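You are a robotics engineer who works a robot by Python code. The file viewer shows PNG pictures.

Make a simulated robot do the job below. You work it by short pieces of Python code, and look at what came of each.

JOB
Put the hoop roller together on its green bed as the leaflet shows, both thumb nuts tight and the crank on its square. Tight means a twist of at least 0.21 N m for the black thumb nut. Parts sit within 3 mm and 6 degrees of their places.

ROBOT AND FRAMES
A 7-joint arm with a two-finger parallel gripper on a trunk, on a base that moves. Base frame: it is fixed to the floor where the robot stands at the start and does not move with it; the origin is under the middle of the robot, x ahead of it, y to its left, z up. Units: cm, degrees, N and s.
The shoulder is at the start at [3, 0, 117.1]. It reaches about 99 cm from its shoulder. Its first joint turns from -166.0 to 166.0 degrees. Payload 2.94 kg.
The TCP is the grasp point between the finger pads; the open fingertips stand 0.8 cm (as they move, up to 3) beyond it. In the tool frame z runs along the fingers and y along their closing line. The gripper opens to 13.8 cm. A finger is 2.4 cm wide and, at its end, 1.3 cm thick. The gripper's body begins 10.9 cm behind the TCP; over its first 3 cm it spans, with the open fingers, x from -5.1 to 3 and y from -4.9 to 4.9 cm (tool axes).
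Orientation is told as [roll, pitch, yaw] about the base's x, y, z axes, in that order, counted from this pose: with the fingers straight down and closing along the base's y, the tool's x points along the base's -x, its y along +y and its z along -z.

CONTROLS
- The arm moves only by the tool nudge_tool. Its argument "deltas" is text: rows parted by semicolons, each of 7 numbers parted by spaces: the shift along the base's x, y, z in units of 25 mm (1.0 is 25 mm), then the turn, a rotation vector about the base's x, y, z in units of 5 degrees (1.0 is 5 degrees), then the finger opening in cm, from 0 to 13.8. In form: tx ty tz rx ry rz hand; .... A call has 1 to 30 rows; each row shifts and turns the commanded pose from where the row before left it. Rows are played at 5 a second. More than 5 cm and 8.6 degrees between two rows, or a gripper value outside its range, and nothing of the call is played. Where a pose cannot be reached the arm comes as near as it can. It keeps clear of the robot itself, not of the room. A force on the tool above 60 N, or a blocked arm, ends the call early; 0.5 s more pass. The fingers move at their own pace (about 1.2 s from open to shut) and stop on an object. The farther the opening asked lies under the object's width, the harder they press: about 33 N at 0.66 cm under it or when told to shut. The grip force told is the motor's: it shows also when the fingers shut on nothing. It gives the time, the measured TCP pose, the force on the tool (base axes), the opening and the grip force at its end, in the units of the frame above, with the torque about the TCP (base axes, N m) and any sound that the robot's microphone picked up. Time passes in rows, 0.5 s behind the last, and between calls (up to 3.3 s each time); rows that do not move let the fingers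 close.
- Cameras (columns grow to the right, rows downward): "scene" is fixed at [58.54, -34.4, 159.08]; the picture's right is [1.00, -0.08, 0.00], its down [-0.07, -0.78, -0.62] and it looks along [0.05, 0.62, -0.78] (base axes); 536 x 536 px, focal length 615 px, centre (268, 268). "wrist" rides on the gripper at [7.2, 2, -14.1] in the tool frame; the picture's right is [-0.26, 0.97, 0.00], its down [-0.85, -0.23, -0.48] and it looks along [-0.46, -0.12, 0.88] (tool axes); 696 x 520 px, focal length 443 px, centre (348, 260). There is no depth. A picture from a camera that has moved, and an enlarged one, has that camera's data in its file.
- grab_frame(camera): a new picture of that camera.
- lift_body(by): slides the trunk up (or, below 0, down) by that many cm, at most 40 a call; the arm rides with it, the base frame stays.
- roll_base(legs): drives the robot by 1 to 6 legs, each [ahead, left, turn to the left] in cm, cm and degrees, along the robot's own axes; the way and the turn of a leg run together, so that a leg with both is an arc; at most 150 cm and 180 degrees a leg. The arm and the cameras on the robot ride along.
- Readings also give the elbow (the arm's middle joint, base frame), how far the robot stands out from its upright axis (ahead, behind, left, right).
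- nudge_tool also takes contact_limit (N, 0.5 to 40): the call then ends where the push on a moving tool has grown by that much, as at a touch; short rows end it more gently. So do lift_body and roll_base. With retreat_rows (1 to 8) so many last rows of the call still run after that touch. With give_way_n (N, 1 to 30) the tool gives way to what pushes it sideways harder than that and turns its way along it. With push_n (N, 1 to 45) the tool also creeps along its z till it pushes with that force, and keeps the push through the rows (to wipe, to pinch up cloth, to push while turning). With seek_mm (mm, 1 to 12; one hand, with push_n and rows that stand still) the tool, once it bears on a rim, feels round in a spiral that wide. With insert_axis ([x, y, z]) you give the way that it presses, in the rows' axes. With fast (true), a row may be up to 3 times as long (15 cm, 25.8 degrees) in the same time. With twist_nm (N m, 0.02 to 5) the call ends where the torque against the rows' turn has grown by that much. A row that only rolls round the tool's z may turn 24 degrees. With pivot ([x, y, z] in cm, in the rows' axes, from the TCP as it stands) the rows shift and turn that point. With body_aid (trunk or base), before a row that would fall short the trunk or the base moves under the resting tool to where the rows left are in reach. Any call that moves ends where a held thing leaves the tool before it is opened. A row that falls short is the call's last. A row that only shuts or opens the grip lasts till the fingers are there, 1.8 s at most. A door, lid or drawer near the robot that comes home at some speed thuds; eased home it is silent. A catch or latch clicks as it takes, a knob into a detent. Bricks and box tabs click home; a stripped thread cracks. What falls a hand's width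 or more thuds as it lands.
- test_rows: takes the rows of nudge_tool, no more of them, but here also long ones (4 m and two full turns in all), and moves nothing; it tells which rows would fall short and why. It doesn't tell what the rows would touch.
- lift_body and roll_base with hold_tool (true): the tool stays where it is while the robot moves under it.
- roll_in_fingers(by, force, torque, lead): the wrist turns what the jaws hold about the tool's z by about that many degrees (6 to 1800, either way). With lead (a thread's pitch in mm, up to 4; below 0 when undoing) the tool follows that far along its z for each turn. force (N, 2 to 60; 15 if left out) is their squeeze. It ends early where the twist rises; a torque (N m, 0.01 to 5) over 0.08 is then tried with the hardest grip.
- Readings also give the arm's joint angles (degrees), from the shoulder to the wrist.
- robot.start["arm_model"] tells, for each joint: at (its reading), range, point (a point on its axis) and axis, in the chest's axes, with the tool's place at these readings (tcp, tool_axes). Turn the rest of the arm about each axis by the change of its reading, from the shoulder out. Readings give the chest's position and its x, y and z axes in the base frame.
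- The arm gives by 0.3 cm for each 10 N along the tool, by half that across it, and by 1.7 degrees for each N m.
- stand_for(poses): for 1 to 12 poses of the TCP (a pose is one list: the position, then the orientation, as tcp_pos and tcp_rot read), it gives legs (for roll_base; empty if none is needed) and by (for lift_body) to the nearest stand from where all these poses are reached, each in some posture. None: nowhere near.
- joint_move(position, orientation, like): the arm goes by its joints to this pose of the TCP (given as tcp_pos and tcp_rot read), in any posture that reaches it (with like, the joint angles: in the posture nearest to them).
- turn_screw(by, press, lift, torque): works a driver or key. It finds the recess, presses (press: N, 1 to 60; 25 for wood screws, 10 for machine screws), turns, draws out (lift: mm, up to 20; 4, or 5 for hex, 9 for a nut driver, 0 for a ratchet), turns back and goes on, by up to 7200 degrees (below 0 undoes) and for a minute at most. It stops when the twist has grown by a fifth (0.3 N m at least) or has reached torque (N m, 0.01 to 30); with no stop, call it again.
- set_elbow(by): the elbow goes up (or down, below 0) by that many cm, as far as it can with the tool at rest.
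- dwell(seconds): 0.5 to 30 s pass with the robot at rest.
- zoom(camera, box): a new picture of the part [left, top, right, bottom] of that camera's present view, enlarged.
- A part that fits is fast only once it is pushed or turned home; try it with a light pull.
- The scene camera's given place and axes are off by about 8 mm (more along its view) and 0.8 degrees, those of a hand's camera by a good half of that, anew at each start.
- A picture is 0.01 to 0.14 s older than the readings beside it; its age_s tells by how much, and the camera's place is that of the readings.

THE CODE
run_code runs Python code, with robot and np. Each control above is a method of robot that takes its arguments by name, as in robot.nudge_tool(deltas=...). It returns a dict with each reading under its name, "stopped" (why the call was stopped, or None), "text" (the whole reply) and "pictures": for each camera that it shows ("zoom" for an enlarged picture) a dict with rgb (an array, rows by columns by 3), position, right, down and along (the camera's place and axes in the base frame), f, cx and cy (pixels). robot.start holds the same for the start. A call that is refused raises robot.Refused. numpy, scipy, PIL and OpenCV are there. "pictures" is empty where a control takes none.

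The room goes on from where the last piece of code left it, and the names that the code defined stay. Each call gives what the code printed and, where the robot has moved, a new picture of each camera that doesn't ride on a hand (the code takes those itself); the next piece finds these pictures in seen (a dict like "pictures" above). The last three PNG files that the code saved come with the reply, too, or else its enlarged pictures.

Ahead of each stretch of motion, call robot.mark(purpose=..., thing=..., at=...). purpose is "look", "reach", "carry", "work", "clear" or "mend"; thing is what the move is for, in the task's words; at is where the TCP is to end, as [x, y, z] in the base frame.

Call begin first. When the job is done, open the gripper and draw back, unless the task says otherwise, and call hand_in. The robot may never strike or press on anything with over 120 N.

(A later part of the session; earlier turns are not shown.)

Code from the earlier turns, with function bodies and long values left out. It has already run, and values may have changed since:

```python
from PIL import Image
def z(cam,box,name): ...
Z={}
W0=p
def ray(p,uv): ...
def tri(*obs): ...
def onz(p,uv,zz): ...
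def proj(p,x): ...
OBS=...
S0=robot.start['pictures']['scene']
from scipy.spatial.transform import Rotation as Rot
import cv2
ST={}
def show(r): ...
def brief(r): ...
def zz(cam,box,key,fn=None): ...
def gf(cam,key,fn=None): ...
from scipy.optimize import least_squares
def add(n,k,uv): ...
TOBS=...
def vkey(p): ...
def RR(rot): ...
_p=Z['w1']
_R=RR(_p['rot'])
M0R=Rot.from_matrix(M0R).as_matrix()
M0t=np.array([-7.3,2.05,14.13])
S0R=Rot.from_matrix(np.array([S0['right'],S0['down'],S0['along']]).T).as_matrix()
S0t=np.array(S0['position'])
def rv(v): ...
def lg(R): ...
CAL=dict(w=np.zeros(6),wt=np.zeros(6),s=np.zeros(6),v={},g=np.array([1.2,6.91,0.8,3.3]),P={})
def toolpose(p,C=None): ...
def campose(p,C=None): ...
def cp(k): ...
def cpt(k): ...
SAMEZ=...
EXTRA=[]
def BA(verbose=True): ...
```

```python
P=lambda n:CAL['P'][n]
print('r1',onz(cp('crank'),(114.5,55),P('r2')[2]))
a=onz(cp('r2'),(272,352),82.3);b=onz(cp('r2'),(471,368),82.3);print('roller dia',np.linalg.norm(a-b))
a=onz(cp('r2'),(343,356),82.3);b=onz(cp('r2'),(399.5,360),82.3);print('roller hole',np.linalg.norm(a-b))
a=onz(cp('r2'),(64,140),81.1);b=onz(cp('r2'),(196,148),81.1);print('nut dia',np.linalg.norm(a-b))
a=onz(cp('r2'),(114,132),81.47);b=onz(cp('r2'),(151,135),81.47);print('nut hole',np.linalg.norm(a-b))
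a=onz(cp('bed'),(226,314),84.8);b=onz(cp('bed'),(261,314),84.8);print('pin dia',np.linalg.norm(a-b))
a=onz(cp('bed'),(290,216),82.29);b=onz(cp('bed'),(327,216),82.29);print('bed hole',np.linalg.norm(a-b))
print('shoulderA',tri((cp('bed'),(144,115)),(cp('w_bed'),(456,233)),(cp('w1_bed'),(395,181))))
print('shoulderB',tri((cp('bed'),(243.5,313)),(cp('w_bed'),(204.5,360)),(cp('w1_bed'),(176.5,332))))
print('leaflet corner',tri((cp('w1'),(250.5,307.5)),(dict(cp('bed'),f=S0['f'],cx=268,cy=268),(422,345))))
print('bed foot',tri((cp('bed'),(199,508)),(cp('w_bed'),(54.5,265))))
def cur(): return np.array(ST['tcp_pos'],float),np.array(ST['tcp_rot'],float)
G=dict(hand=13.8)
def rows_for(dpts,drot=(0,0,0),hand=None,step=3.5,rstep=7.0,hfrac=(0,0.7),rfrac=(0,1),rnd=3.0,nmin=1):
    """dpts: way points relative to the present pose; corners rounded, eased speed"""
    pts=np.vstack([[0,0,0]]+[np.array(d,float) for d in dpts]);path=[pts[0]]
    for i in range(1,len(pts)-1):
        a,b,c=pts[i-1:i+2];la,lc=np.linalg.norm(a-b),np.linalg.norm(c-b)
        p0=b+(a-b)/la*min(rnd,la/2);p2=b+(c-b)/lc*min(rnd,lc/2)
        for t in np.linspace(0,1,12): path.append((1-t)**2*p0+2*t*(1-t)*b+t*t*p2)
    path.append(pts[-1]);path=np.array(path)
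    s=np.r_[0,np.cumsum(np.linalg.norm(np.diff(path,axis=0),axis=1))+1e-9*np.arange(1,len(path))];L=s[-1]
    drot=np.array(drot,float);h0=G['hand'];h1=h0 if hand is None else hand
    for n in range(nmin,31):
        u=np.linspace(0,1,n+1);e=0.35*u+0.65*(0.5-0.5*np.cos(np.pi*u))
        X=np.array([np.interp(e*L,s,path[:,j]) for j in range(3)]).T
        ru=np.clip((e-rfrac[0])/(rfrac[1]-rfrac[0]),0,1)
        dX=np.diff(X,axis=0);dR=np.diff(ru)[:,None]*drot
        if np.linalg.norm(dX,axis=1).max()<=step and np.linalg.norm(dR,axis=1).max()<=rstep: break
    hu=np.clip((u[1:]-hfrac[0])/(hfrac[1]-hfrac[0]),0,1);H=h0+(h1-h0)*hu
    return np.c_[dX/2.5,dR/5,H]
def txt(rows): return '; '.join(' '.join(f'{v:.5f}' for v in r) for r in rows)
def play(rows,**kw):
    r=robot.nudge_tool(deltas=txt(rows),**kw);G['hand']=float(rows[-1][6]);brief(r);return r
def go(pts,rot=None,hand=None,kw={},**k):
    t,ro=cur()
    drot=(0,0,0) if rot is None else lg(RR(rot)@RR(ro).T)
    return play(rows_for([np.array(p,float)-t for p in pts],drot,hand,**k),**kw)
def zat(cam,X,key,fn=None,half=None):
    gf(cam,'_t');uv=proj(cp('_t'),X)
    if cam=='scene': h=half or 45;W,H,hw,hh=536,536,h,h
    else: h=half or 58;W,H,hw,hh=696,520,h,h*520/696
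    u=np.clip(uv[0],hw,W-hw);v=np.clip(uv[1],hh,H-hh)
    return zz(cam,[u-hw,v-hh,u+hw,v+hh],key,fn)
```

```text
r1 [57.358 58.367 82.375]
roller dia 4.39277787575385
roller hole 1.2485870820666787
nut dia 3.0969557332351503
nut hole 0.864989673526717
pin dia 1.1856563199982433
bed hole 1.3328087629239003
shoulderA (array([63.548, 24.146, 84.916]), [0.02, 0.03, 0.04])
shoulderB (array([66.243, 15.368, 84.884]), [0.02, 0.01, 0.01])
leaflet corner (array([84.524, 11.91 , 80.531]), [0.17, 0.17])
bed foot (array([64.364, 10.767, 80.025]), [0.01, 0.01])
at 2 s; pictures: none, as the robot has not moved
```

```python
robot.mark(purpose='reach',thing='steel roller',at=[57.4,58.4,83.6])
r=go([[57.36,58.37,91]],rot=[0,0,17],hand=6.6,step=4.2)
gf('wrist','w2','l0');zat('wrist',[57.36,58.37,81.8],'w2_r1','l1',half=75);zat('scene',[57.36,58.37,86],'s2_r1','l2')
```

```text
time: 5.1 | tcp_pos: [57.23, 58.72, 91.07] | tcp_rot: [-0.1, -0.3, 16.7] | force: [-0.2, 0.6, 0.6] | torque: [-0.02, -0.02, 0.01] | gripper_width: 6.64 | grasp_force: 0.1 | joint angles: [-51.2, 44.6, 4.9, 90.2, -5.2, 45.3, 41.4] | joints allow a turn about the tool's z of: [170.0, -250.0]
at 5 s; pictures: scene, l0.png, l1.png, l2.png
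```

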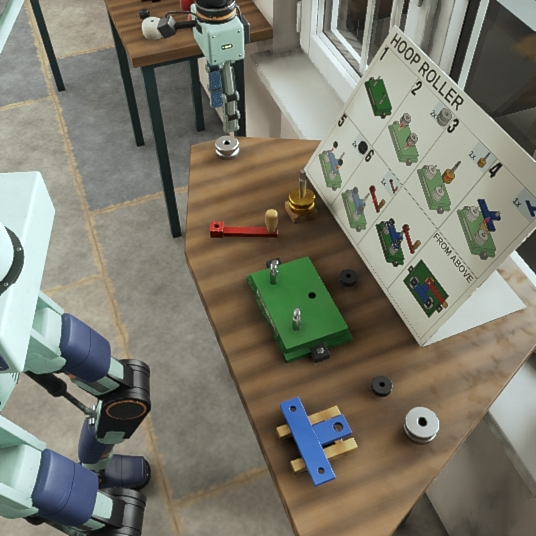

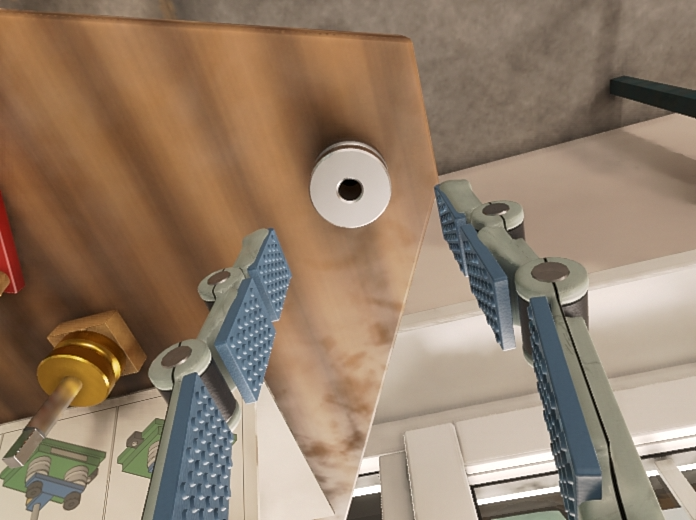

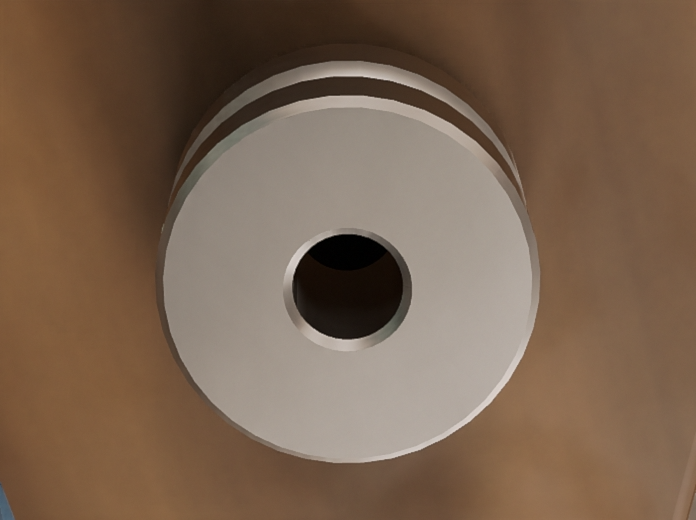

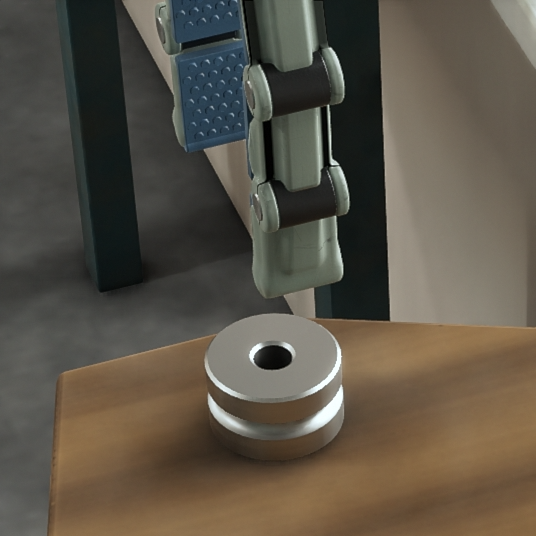

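```python
def frompic(k):
    p=Z[k];Rc=np.array([p['right'],p['down'],p['along']]).T;R=Rot.from_matrix(Rc@(rv(CAL['wt'][3:])@M0R).T)
    return p['position']-R.apply(M0t+CAL['wt'][:3]),R.as_euler('xyz',degrees=True)
for k in ['w_bed','w1','w2']: print(k,frompic(k),Z[k]['tcp'],Z[k]['rot'])
print({k:v for k,v in ST.items() if k!='text'})
add('r1','crank',(114.5,55));add('r1','w2_r1',(347.5,289));add('r1','s2_r1',(272,355.5))
zz('wrist',[0,305,200,475],'w2_brass','l0');zz('wrist',[205,220,335,325],'w2_fL','l1');zz('wrist',[390,175,530,285],'w2_fR','l2')
```

```text
w_bed (array([ 41.416,  17.787, 115.177]), array([-0.02 ,  0.008,  0.05 ])) [ 41.45  17.84 115.15] [0. 0. 0.]
w1 (array([ 63.612,  31.474, 115.094]), array([ 0.025,  0.014, -0.289])) [ 63.58  31.42 115.12] [ 0.   0.1 -0.2]
w2 (array([57.36 , 58.634, 90.994]), array([-0.066, -0.266, 16.752])) [57.23 58.72 91.07] [-0.1 -0.3 16.7]
{'stopped': None, 'time': 5.1, 'tcp_pos': [57.23, 58.72, 91.07], 'tcp_rot': [-0.1, -0.3, 16.7], 'force': [-0.2, 0.6, 0.6], 'torque': [-0.02, -0.02, 0.01], 'gripper_width': 6.64, 'grasp_force': 0.1, 'joint angles': [-51.2, 44.6, 4.9, 90.2, -5.2, 45.3, 41.4], 'elbow': [42.35, 35.81, 139.93], 'trunk travel left (down, up)': [-39.1, 6.3], 'robot x, y, heading': [22.23, 13.73, 0.1], 'stands out': [40.2, 28.3, 50.4, 28.3], 'chest position': [22.15, 13.92, 117.09], 'chest axes': [[1.0, -0.0038, 0.0001], [0.0038, 1.0, 0.0], [-0.0001, 0.0, 1.0]], "joints allow a turn about the tool's z of": [170.0, -250.0]}
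at 5 s; pictures: l0.png, l1.png, l2.png
```

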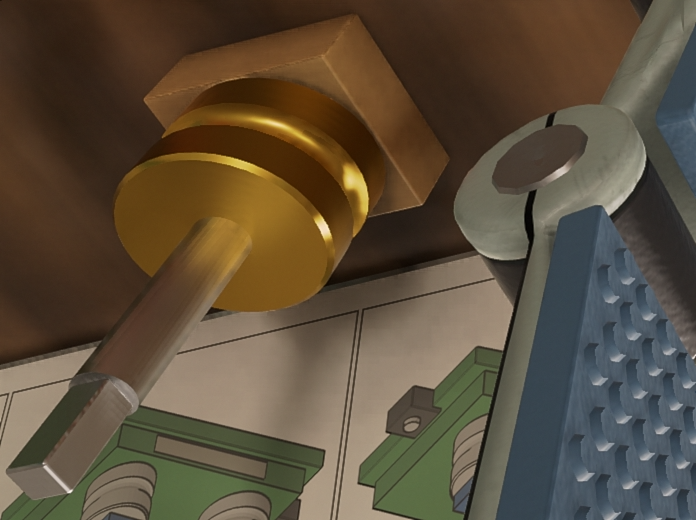

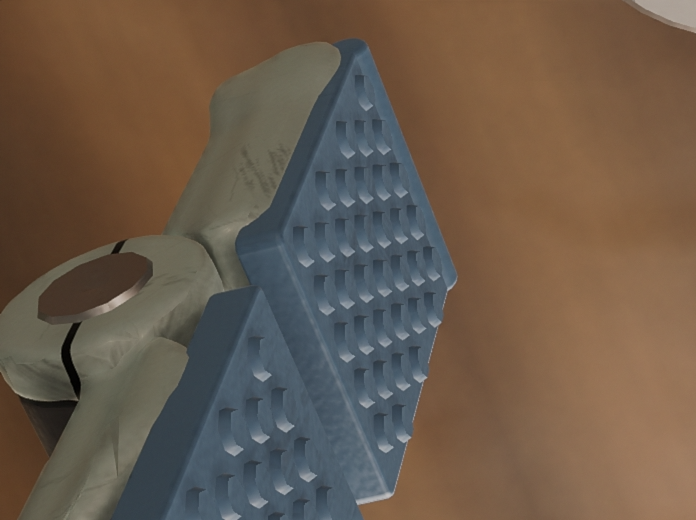

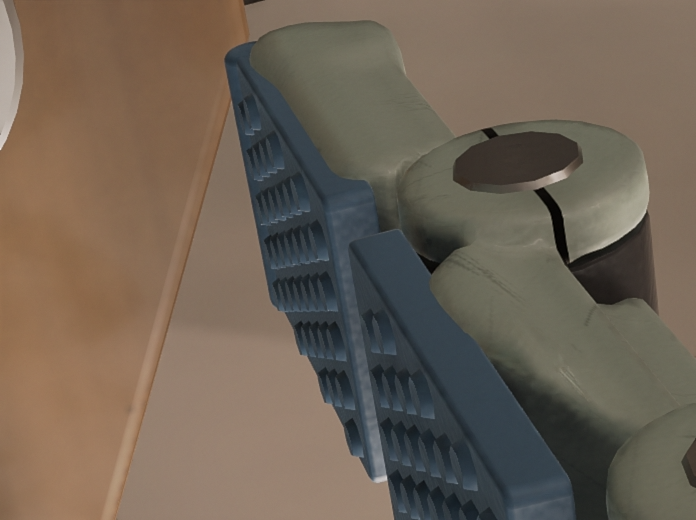

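```python
add('sq','w2_brass',(39,481))
for n,o in dict(bl1=[('brass',(166,277)),('w1_brass',(505,173)),('w2_brass',(324,54))],bl2=[('brass',(223,377)),('w1_brass',(303,295)),('w2_brass',(143,99))]).items(): OBS[n]=o
SAMEZ.append(['bl1','bl2'])
BA()
def onx(p,uv,x):
    o,d=ray(p,uv);return o+d*(x-o[0])/d[0]
def ony(p,uv,y):
    o,d=ray(p,uv);return o+d*(y-o[1])/d[1]
for k,uv,x in [('w2_fL',(365,38),-1.18),('w2_fL',(458,281),1.18),('w2_fL',(281,238),-1.18),('w2_fL',(392,496),1.18),('w2_fR',(224,52),-1.18),('w2_fR',(272,304),1.18),('w2_fR',(326,207),-1.18),('w2_fR',(372,482),1.18)]:
    print(k,onx(cpt(k),uv,x))
for k,(a,b,c),uv in TOBS[:8]: print(k,onx(cpt(k),uv,a*1.18))
t,R=toolpose(Z['w2'])
for d in (2.0,2.5,3.0): print(d,proj(cp('s2_r1'),t+R@[-1.18,3.35,-d]))
```

```text
cost 42.5 250 115
w [-0.217 -0.497 -0.227  0.249  0.256 -0.413] [0.055 0.04  0.1   0.105 0.132 0.098]
wt [-0.011 -0.024 -0.     0.022  0.008 -0.018]
s [-0.128 -0.154  0.118  0.147  0.166  0.364] g [1.181 6.96  0.798 3.384]
[ 41.45  17.84 115.15   0.     0.     0.  ] [-0.035 -0.008  0.025 -0.023 -0.01  -0.035]
[ 63.58  31.42 115.12   0.     0.1   -0.2 ] [ 0.021  0.063 -0.003  0.023 -0.108 -0.022]
[57.23 58.72 91.07 -0.1  -0.3  16.7 ] [ 0.02  -0.036 -0.022  0.02   0.033 -0.019]
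pinA_top [63.664 24.149 86.742] [0.088 0.063 0.12 ]
pinB_top [66.319 15.376 86.741] [0.098 0.073 0.12 ]
hole [69.359 21.118 82.178] [0.105 0.074 0.128]
c_farL [60.156 26.147 82.177] [0.09  0.065 0.128]
c_farR [69.687 29.002 82.177] [0.101 0.07  0.128]
c_nearR [74.03  14.68  82.178] [0.121 0.086 0.128]
c_nearL [64.507 11.82  82.178] [0.105 0.081 0.128]
scrB [69.495 11.751 81.292] [0.115 0.084 0.138]
nut1 [75.804 25.094 81.358] [0.114 0.078 0.14 ]
nut2 [77.45   5.495 81.358] [0.137 0.099 0.14 ]
r2 [81.464 -0.909 82.307] [0.155 0.109 0.148]
pl_A [64.488  2.491 81.941] [0.115 0.094 0.136]
pl_B [67.162 -6.287 81.94 ] [0.13  0.113 0.136]
pl_C [70.214 -0.552 81.94 ] [0.128 0.103 0.136]
sq [69.991 41.122 89.698] [0.079 0.061 0.116]
scrA [64.266 28.949 81.293] [0.098 0.068 0.138]
pl_c1 [66.252 -7.955 81.94 ] [0.131 0.116 0.137]
pl_c2 [68.883 -7.179 81.939] [0.134 0.116 0.136]
pl_c3 [65.421  4.22  81.94 ] [0.115 0.091 0.136]
pl_c4 [62.748  3.482 81.939] [0.112 0.091 0.136]
pl_t1 [71.949 -1.438 81.939] [0.132 0.106 0.136]
pl_t2 [71.148  1.158 81.94 ] [0.128 0.1   0.136]
r1 [57.522 58.339 82.307] [0.077 0.056 0.148]
bl1 [67.252 42.614 81.368] [0.088 0.063 0.129]
bl2 [68.515 38.383 81.369] [0.09  0.066 0.129]
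big tool w1_fL [-5.096  0.894] [-0.045  0.008]
big tool w1_fL [-5.295 -5.11 ] [-0.05  -0.048]
big tool w1_fL [ 3.714 -0.813] [ 0.027 -0.006]
big tool w1_fL [5.112 7.594] [0.04  0.059]
big tool w1_fR [ 5.047 -3.237] [ 0.04  -0.026]
big tool w1_fR [  5.126 -10.718] [ 0.043 -0.091]
big tool w1_fR [-4.215  1.272] [-0.027  0.008]
big tool w1_fR [-3.612  7.132] [-0.025  0.049]
w2_fL [-1.18  -3.341 -2.785]
w2_fL [ 1.18  -3.321 -2.669]
w2_fL [-1.18  -3.441  0.572]
w2_fL [ 1.18  -3.486  0.449]
w2_fR [-1.18   3.333 -2.771]
w2_fR [ 1.18   3.318 -2.695]
w2_fR [-1.18   3.449  0.605]
w2_fR [1.18  3.453 0.459]
w1_fL [-1.18  -6.909 -0.792]
w1_fL [ 1.18  -6.87  -0.683]
w1_fL [-1.18  -6.992  2.583]
w1_fL [ 1.18  -7.044  2.479]
w1_fR [-1.18   6.907 -0.763]
w1_fR [ 1.18   6.856 -0.644]
w1_fR [-1.18   6.988  2.581]
w1_fR [1.18  7.017 2.518]
2.0 [181.299 124.306]
2.5 [182.57  137.584]
3.0 [183.831 150.772]
at 5 s; pictures: none, as the robot has not moved
```

```python
def cur():
    t=np.array(ST['tcp_pos'],float);ro=np.array(ST['tcp_rot'],float)
    gf('wrist','_c');t2,r2=frompic('_c')
    return (t+t2)/2,(ro+r2)/2
def still(h,n=1): return np.array([[0,0,0,0,0,0,h]]*n,float)
def plan(pts,rot=None,hand=None,**k):
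    t,ro=cur()
    drot=(0,0,0) if rot is None else lg(RR(rot)@RR(ro).T)
    return rows_for([np.array(p,float)-t for p in pts],drot,hand,**k)
rows=np.vstack([plan([[57.52,58.34,86],[57.52,58.34,83.35]],rot=[0,0,17],step=2.0),still(3.9)])
r=play(rows)
print(cur())
gf('wrist','w3','l0');zat('wrist',[57.5,58.34,82.0],'w3_r1','l1',half=110);zat('scene',[57.36,58.37,83],'s3_r1','l2')
```

```text
time: 7.4 | tcp_pos: [57.81, 58.2, 83.29] | tcp_rot: [0.2, 0.2, 17.4] | force: [-0.2, 1.0, 0.8] | torque: [-0.04, 0.05, 0.0] | gripper_width: 4.23 | grasp_force: 16.1 | joint angles: [-50.5, 53.1, 4.6, 89.0, -5.6, 38.3, 40.2] | joints allow a turn about the tool's z of: [170.0, -250.0]
(array([57.811, 58.222, 83.334]), array([ 0.203,  0.238, 17.335]))
at 7 s; pictures: scene, l0.png, l1.png, l2.png
```

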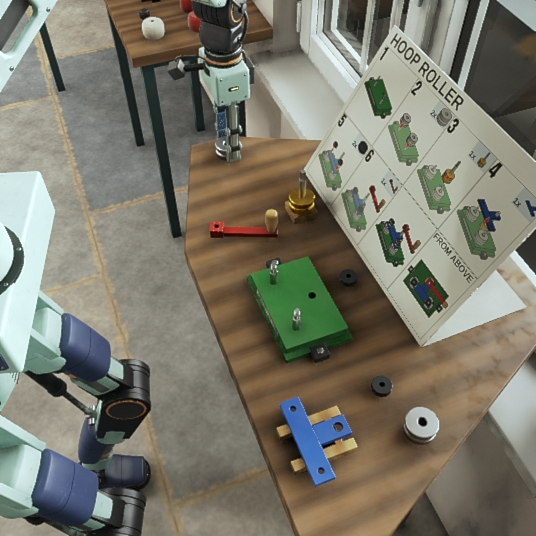

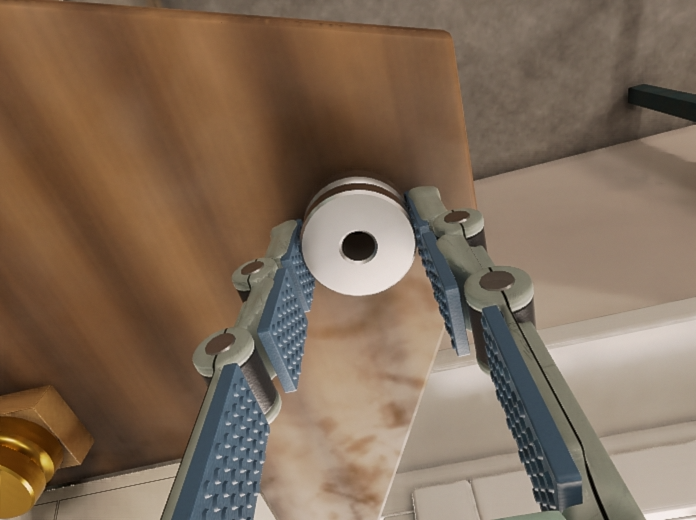

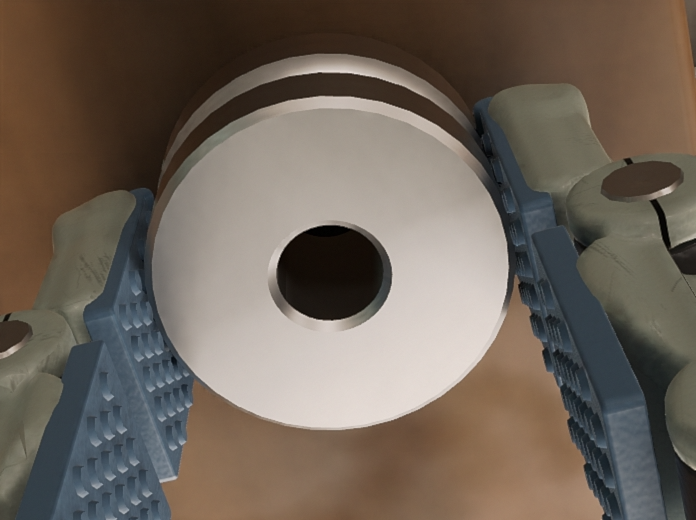

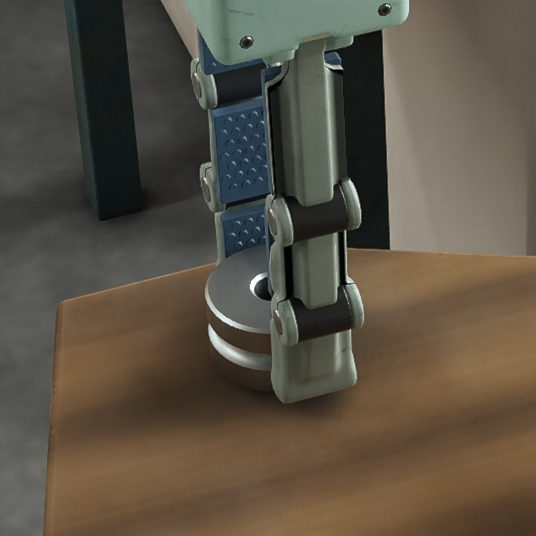

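```python
for k in ['w1','w1_bed','w1_fL','w2','w2_r1','w2_brass','w3','w3_r1']: print(k,frompic(k))
r=robot.grab_frame(camera='wrist');print(r.keys(),r['text'])
print(cur())
print(onz(cp('w3_r1'),(329.5,276),82.31), onz(cpt('w3_r1'),(329.5,276),82.31-83.33))
def circ(p,uvs,zv):
    X=np.array([onz(p,uv,zv)[:2] for uv in uvs]);A=np.c_[2*X,np.ones(len(X))];s=np.linalg.lstsq(A,(X**2).sum(1),rcond=None)[0]
    return s[:2],2*np.sqrt(s[2]+s[0]**2+s[1]**2)
from scipy.ndimage import map_coordinates,gaussian_filter
def projN(p,X):
    v=np.asarray(X)-p['position'];a=v@p['along']
    return np.stack([p['cx']+p['f']*(v@p['right'])/a,p['cy']+p['f']*(v@p['down'])/a],-1)
def fitc(p,c,rad,band=0.08,sign=0,arc=(0,360),fn=None,it=3,sig=1.0):
    """fit a level circle (centre c, radius rad) to picture edges"""
    g=gaussian_filter(p['rgb'].astype(float),(sig,sig,0));c=np.array(c,float)
    th=np.radians(np.linspace(arc[0],arc[1],120,endpoint=False));D=np.c_[np.cos(th),np.sin(th),0*th]
    for i in range(it):
        rs=rad+np.linspace(-band,band,81)
        uv=projN(p,c+D[:,None,:]*rs[None,:,None])
        I=np.stack([map_coordinates(g[...,j],[uv[...,1]-0.5,uv[...,0]-0.5],order=1,mode='nearest') for j in range(3)],-1)
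        dI=np.gradient(gaussian_filter(I,(0,1.5,0)),axis=1);sc=np.linalg.norm(dI,axis=2) if sign==0 else sign*dI.sum(2)
        j=sc.argmax(1);X=c[:2]+D[:,:2]*rs[j][:,None]
        s=least_squares(lambda x:np.linalg.norm(X-x[:2],axis=1)-x[2],[c[0],c[1],rad],loss='cauchy',f_scale=0.012)
        c[:2]=s.x[:2];rad=s.x[2]
    if fn:
        im=p['rgb'].copy()
        for q in projN(p,np.c_[X,np.full(len(X),c[2])]): cv2.circle(im,(int(q[0]),int(q[1])),1,(255,0,0),-1)
        for q in projN(p,c+D[::4]*rad): cv2.circle(im,(int(q[0]),int(q[1])),1,(0,255,0),-1)
        Image.fromarray(im).save(fn+'.png')
    return c,round(2*rad,4),round(float(np.median(np.abs(s.fun))),4),proj(p,c)
for k in ['w2_r1','w3_r1']:
    c0=onz(cp(k),(329.5,276) if k=='w3_r1' else (347.5,289),82.31)
    print(k,fitc(cp(k),c0,2.08,0.06),fitc(cp(k),c0,0.72,0.05,fn='l0'))
c0=onz(cp('s2_r1'),(272,355.5),82.31);print(fitc(cp('s2_r1'),c0,2.08,0.08))
c0=onz(cp('r2'),(371,356),82.31);print(fitc(cp('r2'),c0,2.08,0.08))
```

```text
w1 (array([ 63.58 ,  31.519, 115.12 ]), array([ 0.022, -0.002, -0.321]))
w1_bed (array([ 63.58 ,  31.519, 115.12 ]), array([ 0.022, -0.002, -0.321]))
w1_fL (array([ 63.58 ,  31.519, 115.12 ]), array([ 0.022, -0.002, -0.321]))
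w2 (array([57.316, 58.667, 91.019]), array([-0.069, -0.281, 16.72 ]))
w2_r1 (array([57.316, 58.667, 91.019]), array([-0.069, -0.281, 16.72 ]))
w2_brass (array([57.316, 58.667, 91.019]), array([-0.069, -0.281, 16.72 ]))
w3 (array([57.812, 58.244, 83.378]), array([ 0.206,  0.276, 17.269]))
w3_r1 (array([57.812, 58.244, 83.378]), array([ 0.206,  0.276, 17.269]))
dict_keys(['stopped', 'text', 'taken', 'pictures']) taken
(array([57.811, 58.222, 83.334]), array([ 0.203,  0.238, 17.335]))
[57.561 58.102 82.31 ] [-0.244 -0.027 -1.02 ]
w2_r1 (array([57.548, 58.344, 82.31 ]), np.float64(4.2529), 0.006, array([347.914, 291.177])) (array([57.539, 58.34 , 82.31 ]), np.float64(1.4911), 0.0015, array([347.558, 290.461]))
w3_r1 (array([57.598, 58.117, 82.31 ]), np.float64(4.2422), 0.0073, array([330.625, 278.768])) (array([57.585, 58.109, 82.31 ]), np.float64(1.4746), 0.0026, array([330.008, 277.765]))
(array([57.534, 58.366, 82.31 ]), np.float64(4.1841), 0.0092, array([272.548, 355.291]))
(array([81.531, -0.921, 82.31 ]), np.float64(4.259), 0.0143, array([373.79 , 356.295]))
at 7 s; pictures: l0.png
```

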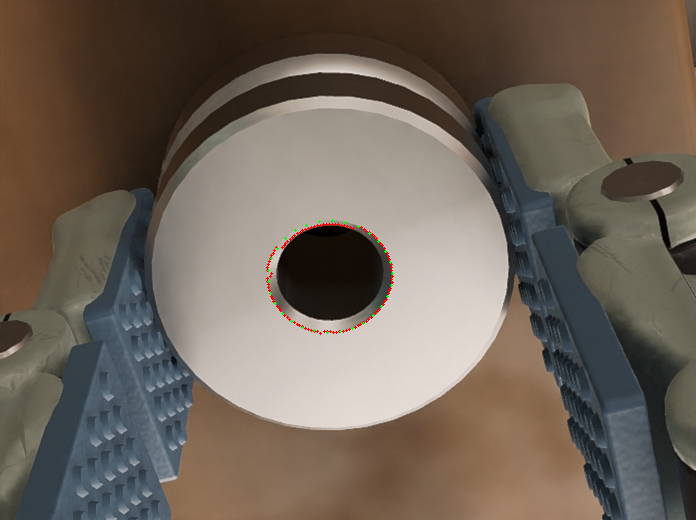

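```python
add('r1','w2_r1',(347.7,290.8));add('r1','s2_r1',(272.5,355.3));add('r2','r2',(372,356.2))
robot.mark(purpose='carry',thing='steel roller',at=[63.9,24.2,85.6])
r=play(plan([[57.8,58.2,93],[63.2,28.7,93.5]],rot=[0.1,0.1,17.3],step=3.8,rnd=5))
print(cur())
gf('wrist','w4','l0');zat('wrist',P('pinA_top')-[0,0,1.5],'w4_A','l1');zat('wrist',P('pinB_top')-[0,0,1.5],'w4_B','l2')
```

```text
time: 9.5 | tcp_pos: [60.97, 40.78, 93.12] | tcp_rot: [0.5, 0.1, 17.3] | force: [0.5, -0.2, -1.0] | torque: [-0.01, 0.01, -0.03] | gripper_width: 3.74 | grasp_force: 0.1 | joint angles: [-32.3, 30.6, 5.5, 112.9, -3.9, 36.7, 22.6] | joints allow a turn about the tool's z of: [200.0, -240.0] | heard: thud | stopped in row 9: the held thing left the tool; the commanded pose is now the measured one
(array([61.063, 40.733, 93.146]), array([ 0.495,  0.137, 17.239]))
at 10 s; pictures: scene, l0.png, l1.png, l2.png
```

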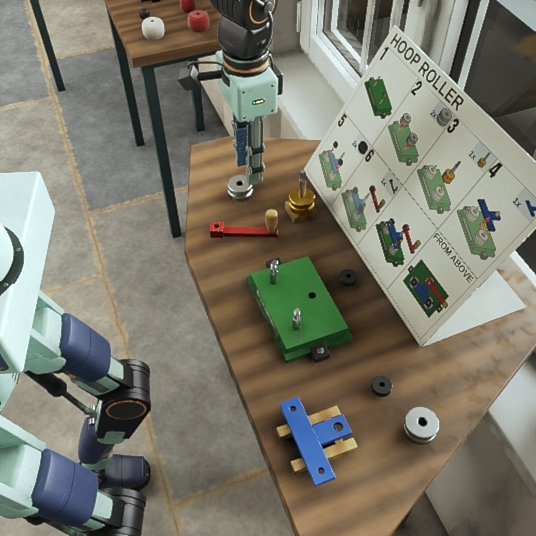

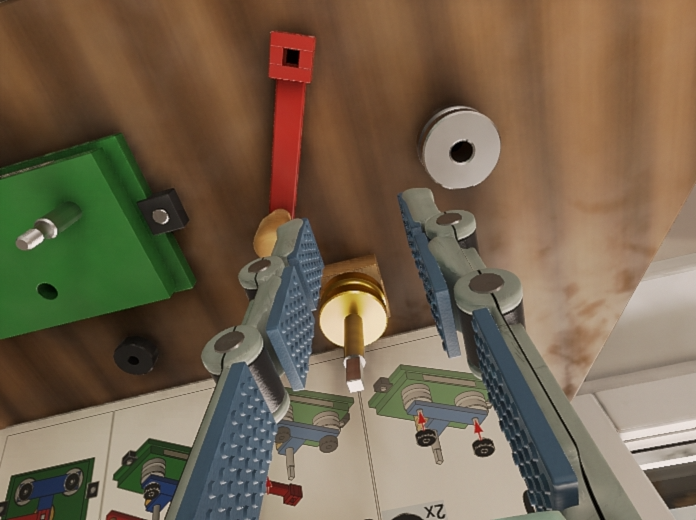

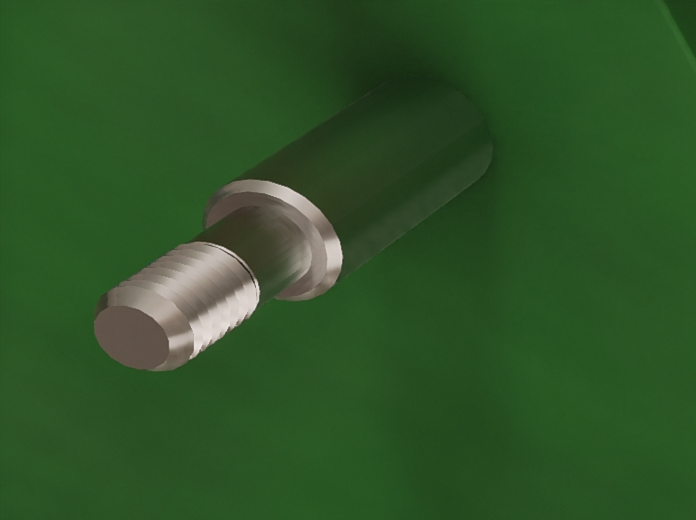

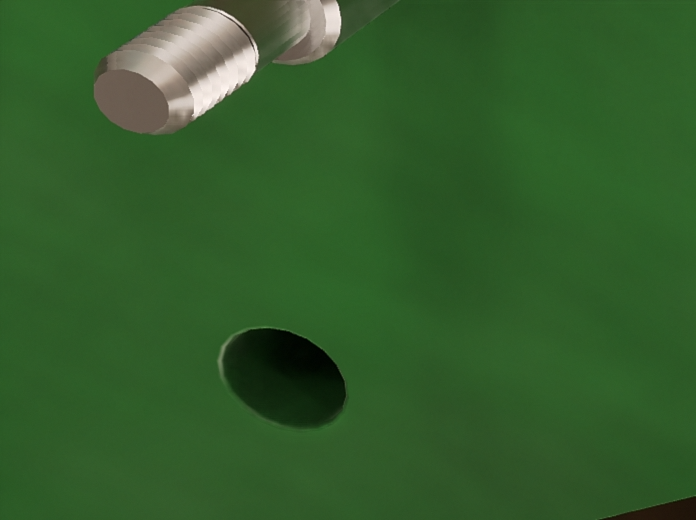

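```python
X=onz(cp('w4'),(462,151),82.31);print(X)
zat('wrist',X,'w4_r1','l0',half=70);zat('scene',X,'s4_r1','l1');zz('wrist',[235,20,351,107],'w4_hub','l2')
for k in ['w4_r1','s4_r1']:
    c=fitc(cp(k),X,2.1,0.2)[0];f=fitc(cp(k),c,2.12,0.06);print(f);add('r1b',k,f[3])
SAMEZ[5].append('r1b')
f=fitc(cp('w4_A'),onz(cp('w4_A'),(131,338),86.74),0.28,0.04);print(f);add('pinA_top','w4_A',f[3])
f=fitc(cp('w4_B'),onz(cp('w4_B'),(283,378),82.18),0.65,0.06);print(f);add('hole','w4_B',f[3])
```

```text
[59.4   46.767 82.31 ]
(array([59.473, 46.792, 82.31 ]), np.float64(4.2262), 0.0029, array([349.287, 266.548]))
(array([59.482, 46.827, 82.31 ]), np.float64(4.401), 0.0077, array([273.387, 266.149]))
(array([63.705, 23.963, 86.74 ]), np.float64(0.5974), 0.0019, array([131.781, 337.774]))
(array([69.379, 20.998, 82.18 ]), np.float64(1.2742), 0.0048, array([284.423, 378.386]))
at 10 s; pictures: l0.png, l1.png, l2.png
```

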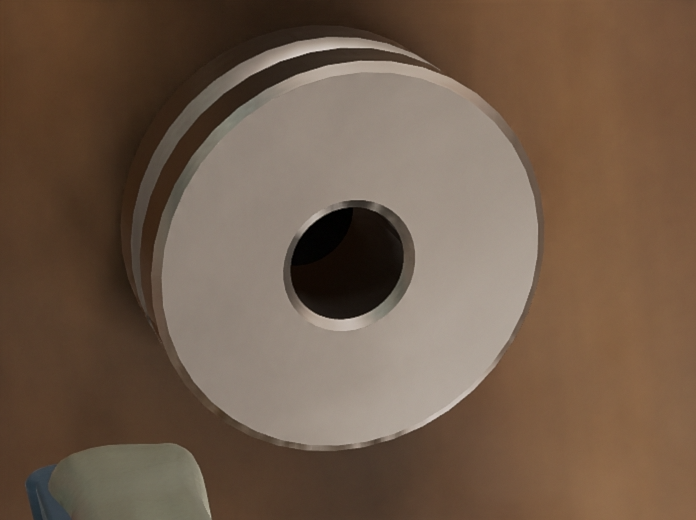

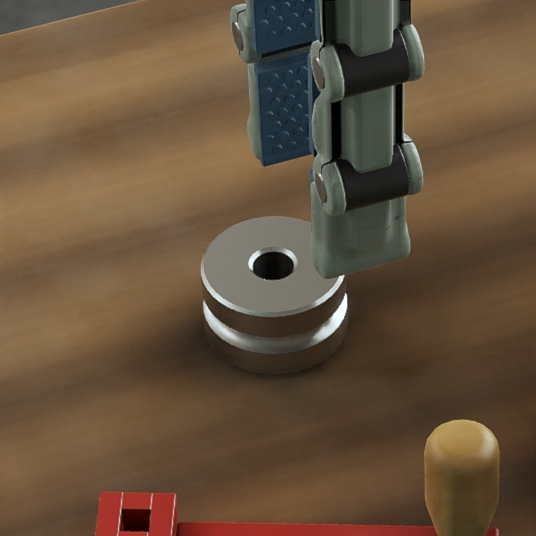

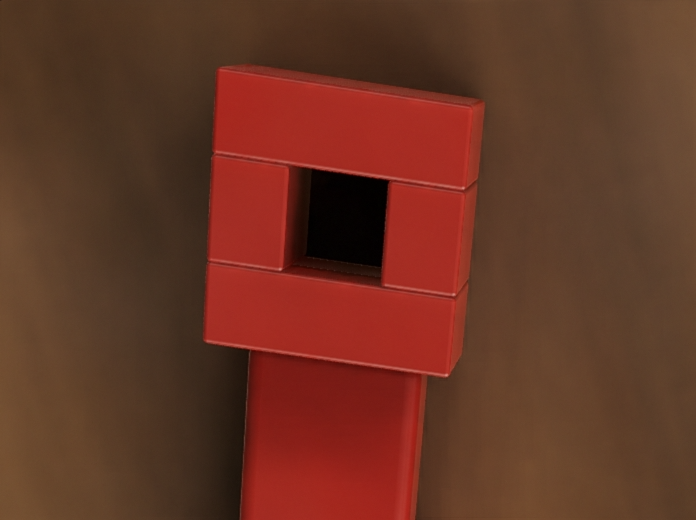

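```python
zz('wrist',[265,250,455,400],'w4_brass','l0');zz('wrist',[130,25,450,265],'w4_crank','l1');zz('wrist',[0,130,330,380],'w4_bed','l2')
```

```text
at 10 s; pictures: l0.png, l1.png, l2.png
```

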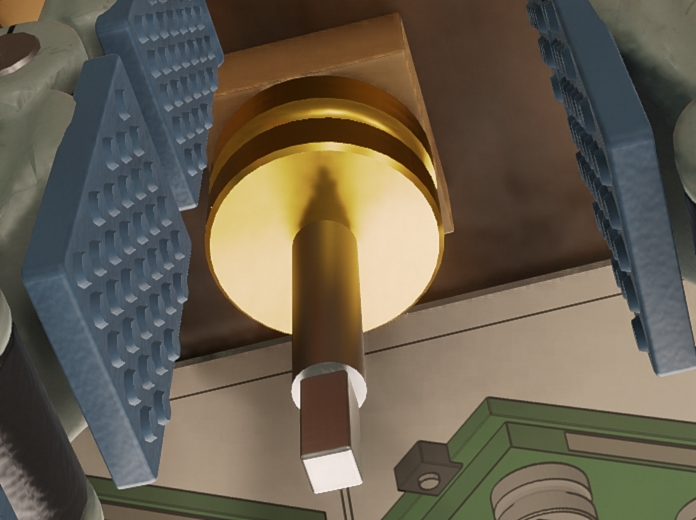

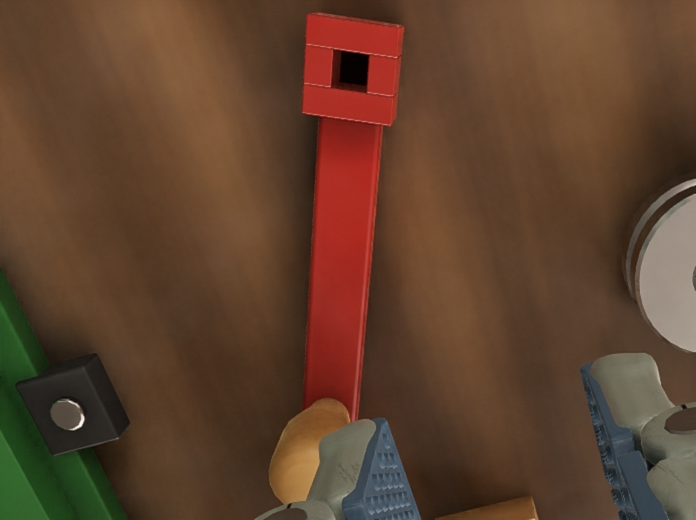

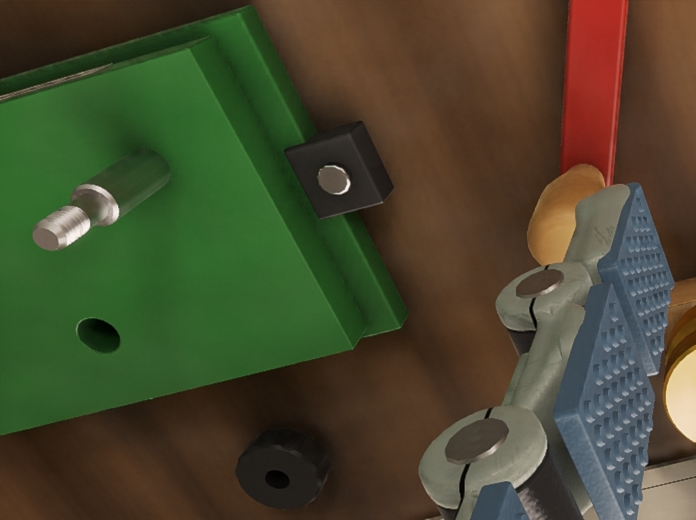

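```python
add('sq','w4_brass',(333,470.5));add('scrA','w4_bed',(332.5,180));add('c_farL','w4_bed',(187.5,46));add('c_farR','w4_bed',(354,349.5));add('nut1','w4_bed',(277,479.5));add('bl1','w4_brass',(404,40))
for n,a,b in [('h1',(217,69),(47,393.5)),('h2',(474,105),None),('h3',(448,376),None),('h4',(204,342),None)]: add(n,'w4_hub',a)
# scene: far-left is (-x,+y), far-right (+x,+y), near-left (-x,-y), near-right (+x,-y)
add('h2','crank',(46.5,393));add('h3','crank',(101.5,393.5));add('h1','crank',(42.5,431));add('h4','crank',(99,432.5))
add('h2','s4_r1',(100.5,492));add('h3','s4_r1',(177,493))
SAMEZ.append(['h1','h2','h3','h4'])
BA()
```

```text
cost 64.4 307 136
w [-0.222 -0.473 -0.272  0.178  0.168 -0.469] [0.053 0.036 0.096 0.089 0.119 0.093]
wt [ 0.028 -0.053  0.016  0.019  0.027 -0.037]
s [-0.153 -0.19   0.19   0.116  0.135  0.359] g [1.179 6.95  0.799 3.37 ]
[60.97 40.78 93.12  0.5   0.1  17.3 ] [ 0.061  0.034 -0.008  0.105  0.009 -0.065]
[ 63.58  31.42 115.12   0.     0.1   -0.2 ] [ 0.008  0.05  -0.007 -0.001 -0.082  0.016]
[ 41.45  17.84 115.15   0.     0.     0.  ] [-0.053 -0.002  0.021 -0.026 -0.005 -0.031]
[57.23 58.72 91.07 -0.1  -0.3  16.7 ] [ 0.003 -0.064 -0.006 -0.035  0.002 -0.042]
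pinA_top [63.699 24.085 86.786] [0.073 0.051 0.11 ]
pinB_top [66.334 15.324 86.785] [0.086 0.06  0.11 ]
hole [69.39  21.076 82.197] [0.089 0.06  0.118]
c_farL [60.156 26.07  82.197] [0.077 0.051 0.118]
c_farR [69.722 28.946 82.197] [0.086 0.055 0.118]
c_nearR [74.06  14.619 82.198] [0.106 0.072 0.118]
c_nearL [64.533 11.763 82.198] [0.093 0.066 0.118]
scrB [69.522 11.69  81.319] [0.101 0.068 0.127]
nut1 [75.825 25.023 81.399] [0.099 0.062 0.129]
nut2 [77.476  5.427 81.399] [0.12  0.08  0.129]
r2 [81.525 -0.974 82.308] [0.138 0.089 0.14 ]
pl_A [64.512  2.432 81.971] [0.102 0.075 0.129]
pl_B [67.186 -6.354 81.971] [0.116 0.09  0.129]
pl_C [70.239 -0.617 81.971] [0.113 0.082 0.129]
sq [70.006 41.049 89.723] [0.071 0.045 0.111]
scrA [64.296 28.884 81.319] [0.082 0.053 0.127]
pl_c1 [66.276 -8.023 81.971] [0.117 0.093 0.129]
pl_c2 [68.908 -7.247 81.97 ] [0.119 0.093 0.129]
pl_c3 [65.445  4.161 81.97 ] [0.102 0.073 0.129]
pl_c4 [62.772  3.426 81.97 ] [0.1   0.074 0.129]
pl_t1 [71.975 -1.505 81.97 ] [0.117 0.084 0.129]
pl_t2 [71.173  1.093 81.97 ] [0.113 0.08  0.129]
r1 [57.555 58.302 82.308] [0.071 0.053 0.14 ]
bl1 [67.254 42.532 81.376] [0.078 0.048 0.123]
bl2 [68.538 38.305 81.377] [0.08  0.051 0.123]
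r1b [59.563 46.833 82.308] [0.07  0.052 0.14 ]
h1 [53.861 36.355 81.629] [0.065 0.043 0.129]
h2 [54.07  38.532 81.628] [0.064 0.043 0.129]
h3 [56.249 38.287 81.628] [0.066 0.042 0.129]
h4 [56.028 36.126 81.628] [0.067 0.042 0.129]
big bl1 w4_brass [0.819 6.014] [0.016 0.114]
big tool w1_fL [-5.316  1.385] [-0.047  0.012]
big tool w1_fL [-5.212 -5.017] [-0.049 -0.047]
big tool w1_fL [ 3.803 -0.319] [ 0.028 -0.002]
big tool w1_fL [5.455 7.393] [0.043 0.058]
big tool w1_fR [ 5.634 -3.629] [ 0.044 -0.029]
big tool w1_fR [  5.791 -11.094] [ 0.049 -0.094]
big tool w1_fR [-4.524  1.396] [-0.029  0.009]
big tool w1_fR [-3.814  7.01 ] [-0.026  0.048]
at 10 s; pictures: none, as the robot has not moved
```

```python
OBS['bl1']=[o for o in OBS['bl1'] if o[0]!='w4_brass']
for k,uv,x in [('w3_r1',(153,189),-1.18),('w3_r1',(112,312),-1.18),('w3_r1',(178,478),1.18),('w3_r1',(474,103),-1.18),('w3_r1',(520,213),-1.18)]: print(k,onx(cpt(k),uv,x))
robot.mark(purpose='mend',thing='steel roller',at=[59.56,46.83,83.2])
r=play(plan([[59.56,46.83,90],[59.56,46.83,84.6]],rot=[0,0,17],hand=6.6,step=2.2,hfrac=(0,0.3),rnd=4))
print(cur())
r=play(np.vstack([plan([[59.56,46.83,83.2]],rot=[0,0,17],step=0.8),still(3.2)]))
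print(cur())
gf('wrist','w5','l0');zat('wrist',[59.56,46.83,82.0],'w5_r1','l1',half=110);zat('scene',[59.56,46.83,83],'s5_r1','l2')
```

```text
w3_r1 [-1.18  -2.089 -2.834]
w3_r1 [-1.18  -2.248  0.459]
w3_r1 [ 1.18  -2.269  0.312]
w3_r1 [-1.18   2.146 -2.905]
w3_r1 [-1.18   2.237  0.537]
time: 11.5 | tcp_pos: [59.38, 46.93, 84.67] | tcp_rot: [-0.1, -0.1, 17.3] | force: [-0.7, 0.2, 0.2] | torque: [0.01, 0.01, -0.02] | gripper_width: 6.58 | grasp_force: 0.1 | joint angles: [-41.3, 43.9, 3.8, 106.7, -5.4, 29.5, 31.3] | joints allow a turn about the tool's z of: [190.0, -250.0]
(array([59.383, 47.011, 84.643]), array([-0.067, -0.128, 17.271]))
time: 12.9 | tcp_pos: [59.72, 46.79, 83.22] | tcp_rot: [0.1, 0.0, 16.8] | force: [-0.5, 1.6, -0.1] | torque: [-0.01, -0.01, -0.02] | gripper_width: 4.25 | grasp_force: 31.9 | joint angles: [-41.0, 45.9, 3.5, 106.2, -5.4, 28.1, 31.2] | joints allow a turn about the tool's z of: [190.0, -250.0]
(array([59.753, 46.807, 83.202]), array([ 0.036, -0.031, 16.823]))
at 13 s; pictures: scene, l0.png, l1.png, l2.png
```

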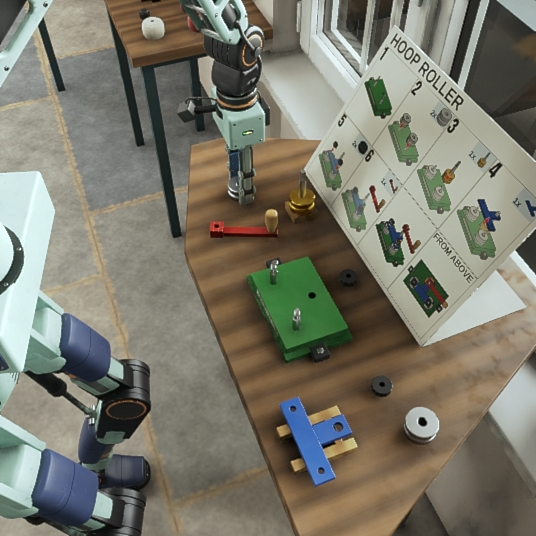

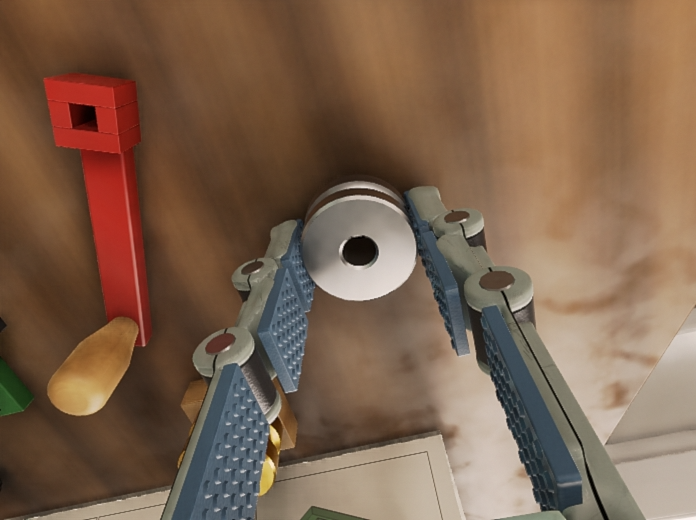

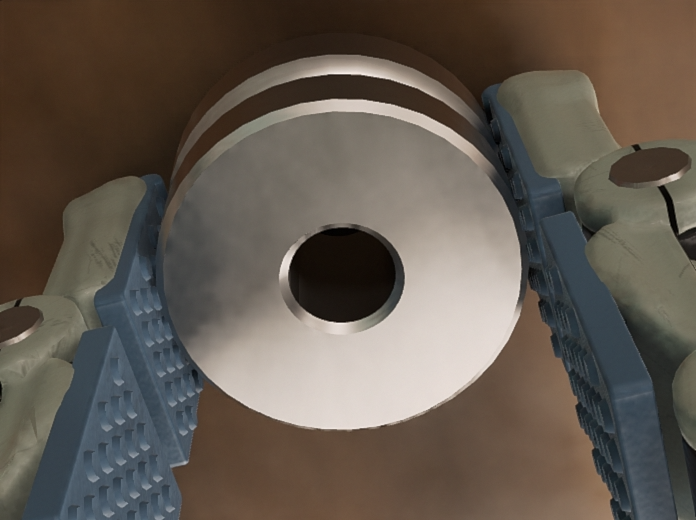

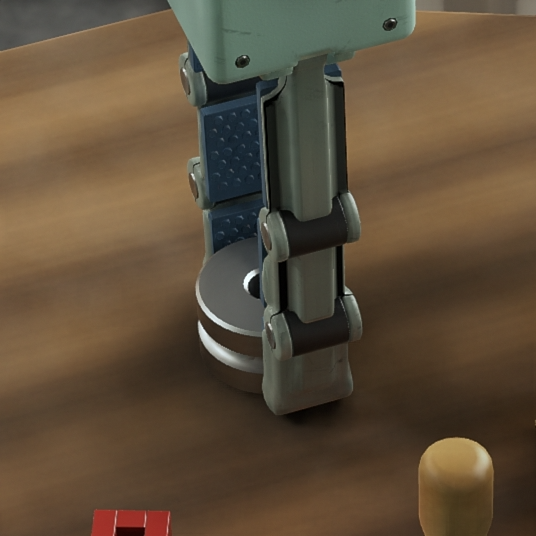

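```python
CMD=dict(t=np.array([59.74,46.65,83.16]),R=RR([0.067,0.128,16.73]))
def play(rows,**kw):
    r=robot.nudge_tool(deltas=txt(rows),**kw);G['hand']=float(rows[-1][6]);brief(r)
    t,ro=cur()
    if r['stopped'] or any(k in kw for k in('give_way_n','push_n','seek_mm')):
        CMD['t']=t;CMD['R']=RR(ro);print('  at',t,ro,'(cmd reset)')
    else:
        for w in rows: CMD['t']=CMD['t']+w[:3]*2.5;CMD['R']=rv(w[3:6]*5)@CMD['R']
        print('  at',t,ro,'err',t-CMD['t'],lg(RR(ro)@CMD['R'].T))
    return r
def planc(pts,rot=None,hand=None,**k):
    drot=(0,0,0) if rot is None else lg(RR(rot)@CMD['R'].T)
    return rows_for([np.array(p,float)-CMD['t'] for p in pts],drot,hand,**k)
def inhand(key,c,rad,box=[250,165,470,330],fn=None,**k):
    zz('wrist',box,key,fn);f=fitc(cpt(key),c,rad,0.15,**k);f=fitc(cpt(key),f[0],rad,0.05,**k);print(key,f);return f
f0=inhand('h5',[-0.17,0,-0.89],2.12)
robot.mark(purpose='carry',thing='steel roller',at=[63.9,24.1,85.4])
r=play(planc([[59.74,46.65,86.0]],step=1.0))
f1=inhand('h6',[-0.17,0,-0.89],2.12,fn='l1')
if np.linalg.norm(f1[0]-f0[0])<0.03:
    r=play(planc([[59.74,46.65,92.5],[63.2,28.7,93.0]],rot=[0,0,16.8],step=2.0,rnd=4))
    f1=inhand('h7',[-0.17,0,-0.89],2.12,fn='l1')
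    zat('wrist',P('pinA_top')-[0,0,1.5],'w7_A','l2')
gf('wrist','w7','l0')
```

```text
h5 (array([-0.06 , -0.035, -0.89 ]), np.float64(4.2508), 0.0036, array([345.5  , 277.112]))
time: 14.2 | tcp_pos: [59.71, 46.76, 86.05] | tcp_rot: [0.0, 0.0, 16.8] | force: [0.3, -0.2, -3.1] | torque: [0.03, -0.01, -0.02] | gripper_width: 4.25 | grasp_force: 31.5 | joint angles: [-40.7, 42.2, 3.8, 106.8, -5.1, 31.2, 31.0] | joints allow a turn about the tool's z of: [190.0, -250.0]
  at [59.725 46.839 86.077] [-0.015  0.005 16.78 ] err [-0.015  0.189  0.077] [-0.043 -0.142  0.051]
h6 (array([-0.058, -0.035, -0.89 ]), np.float64(4.2519), 0.0048, array([345.571, 277.217]))
time: 17.9 | tcp_pos: [63.05, 28.64, 92.97] | tcp_rot: [0.1, 0.0, 16.8] | force: [-0.7, -1.1, -2.6] | torque: [-0.01, -0.02, 0.01] | gripper_width: 4.25 | grasp_force: 31.6 | joint angles: [-17.9, 26.3, 4.2, 121.2, -3.5, 32.6, 7.7] | joints allow a turn about the tool's z of: [220.0, -230.0]
  at [63.14  28.686 92.969] [ 0.028  0.028 16.748] err [-0.06  -0.014 -0.031] [ 0.018  0.035 -0.052]
h7 (array([-0.061, -0.038, -0.89 ]), np.float64(4.2525), 0.0027, array([345.291, 277.056]))
at 18 s; pictures: scene, l1.png, l2.png, l0.png
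```

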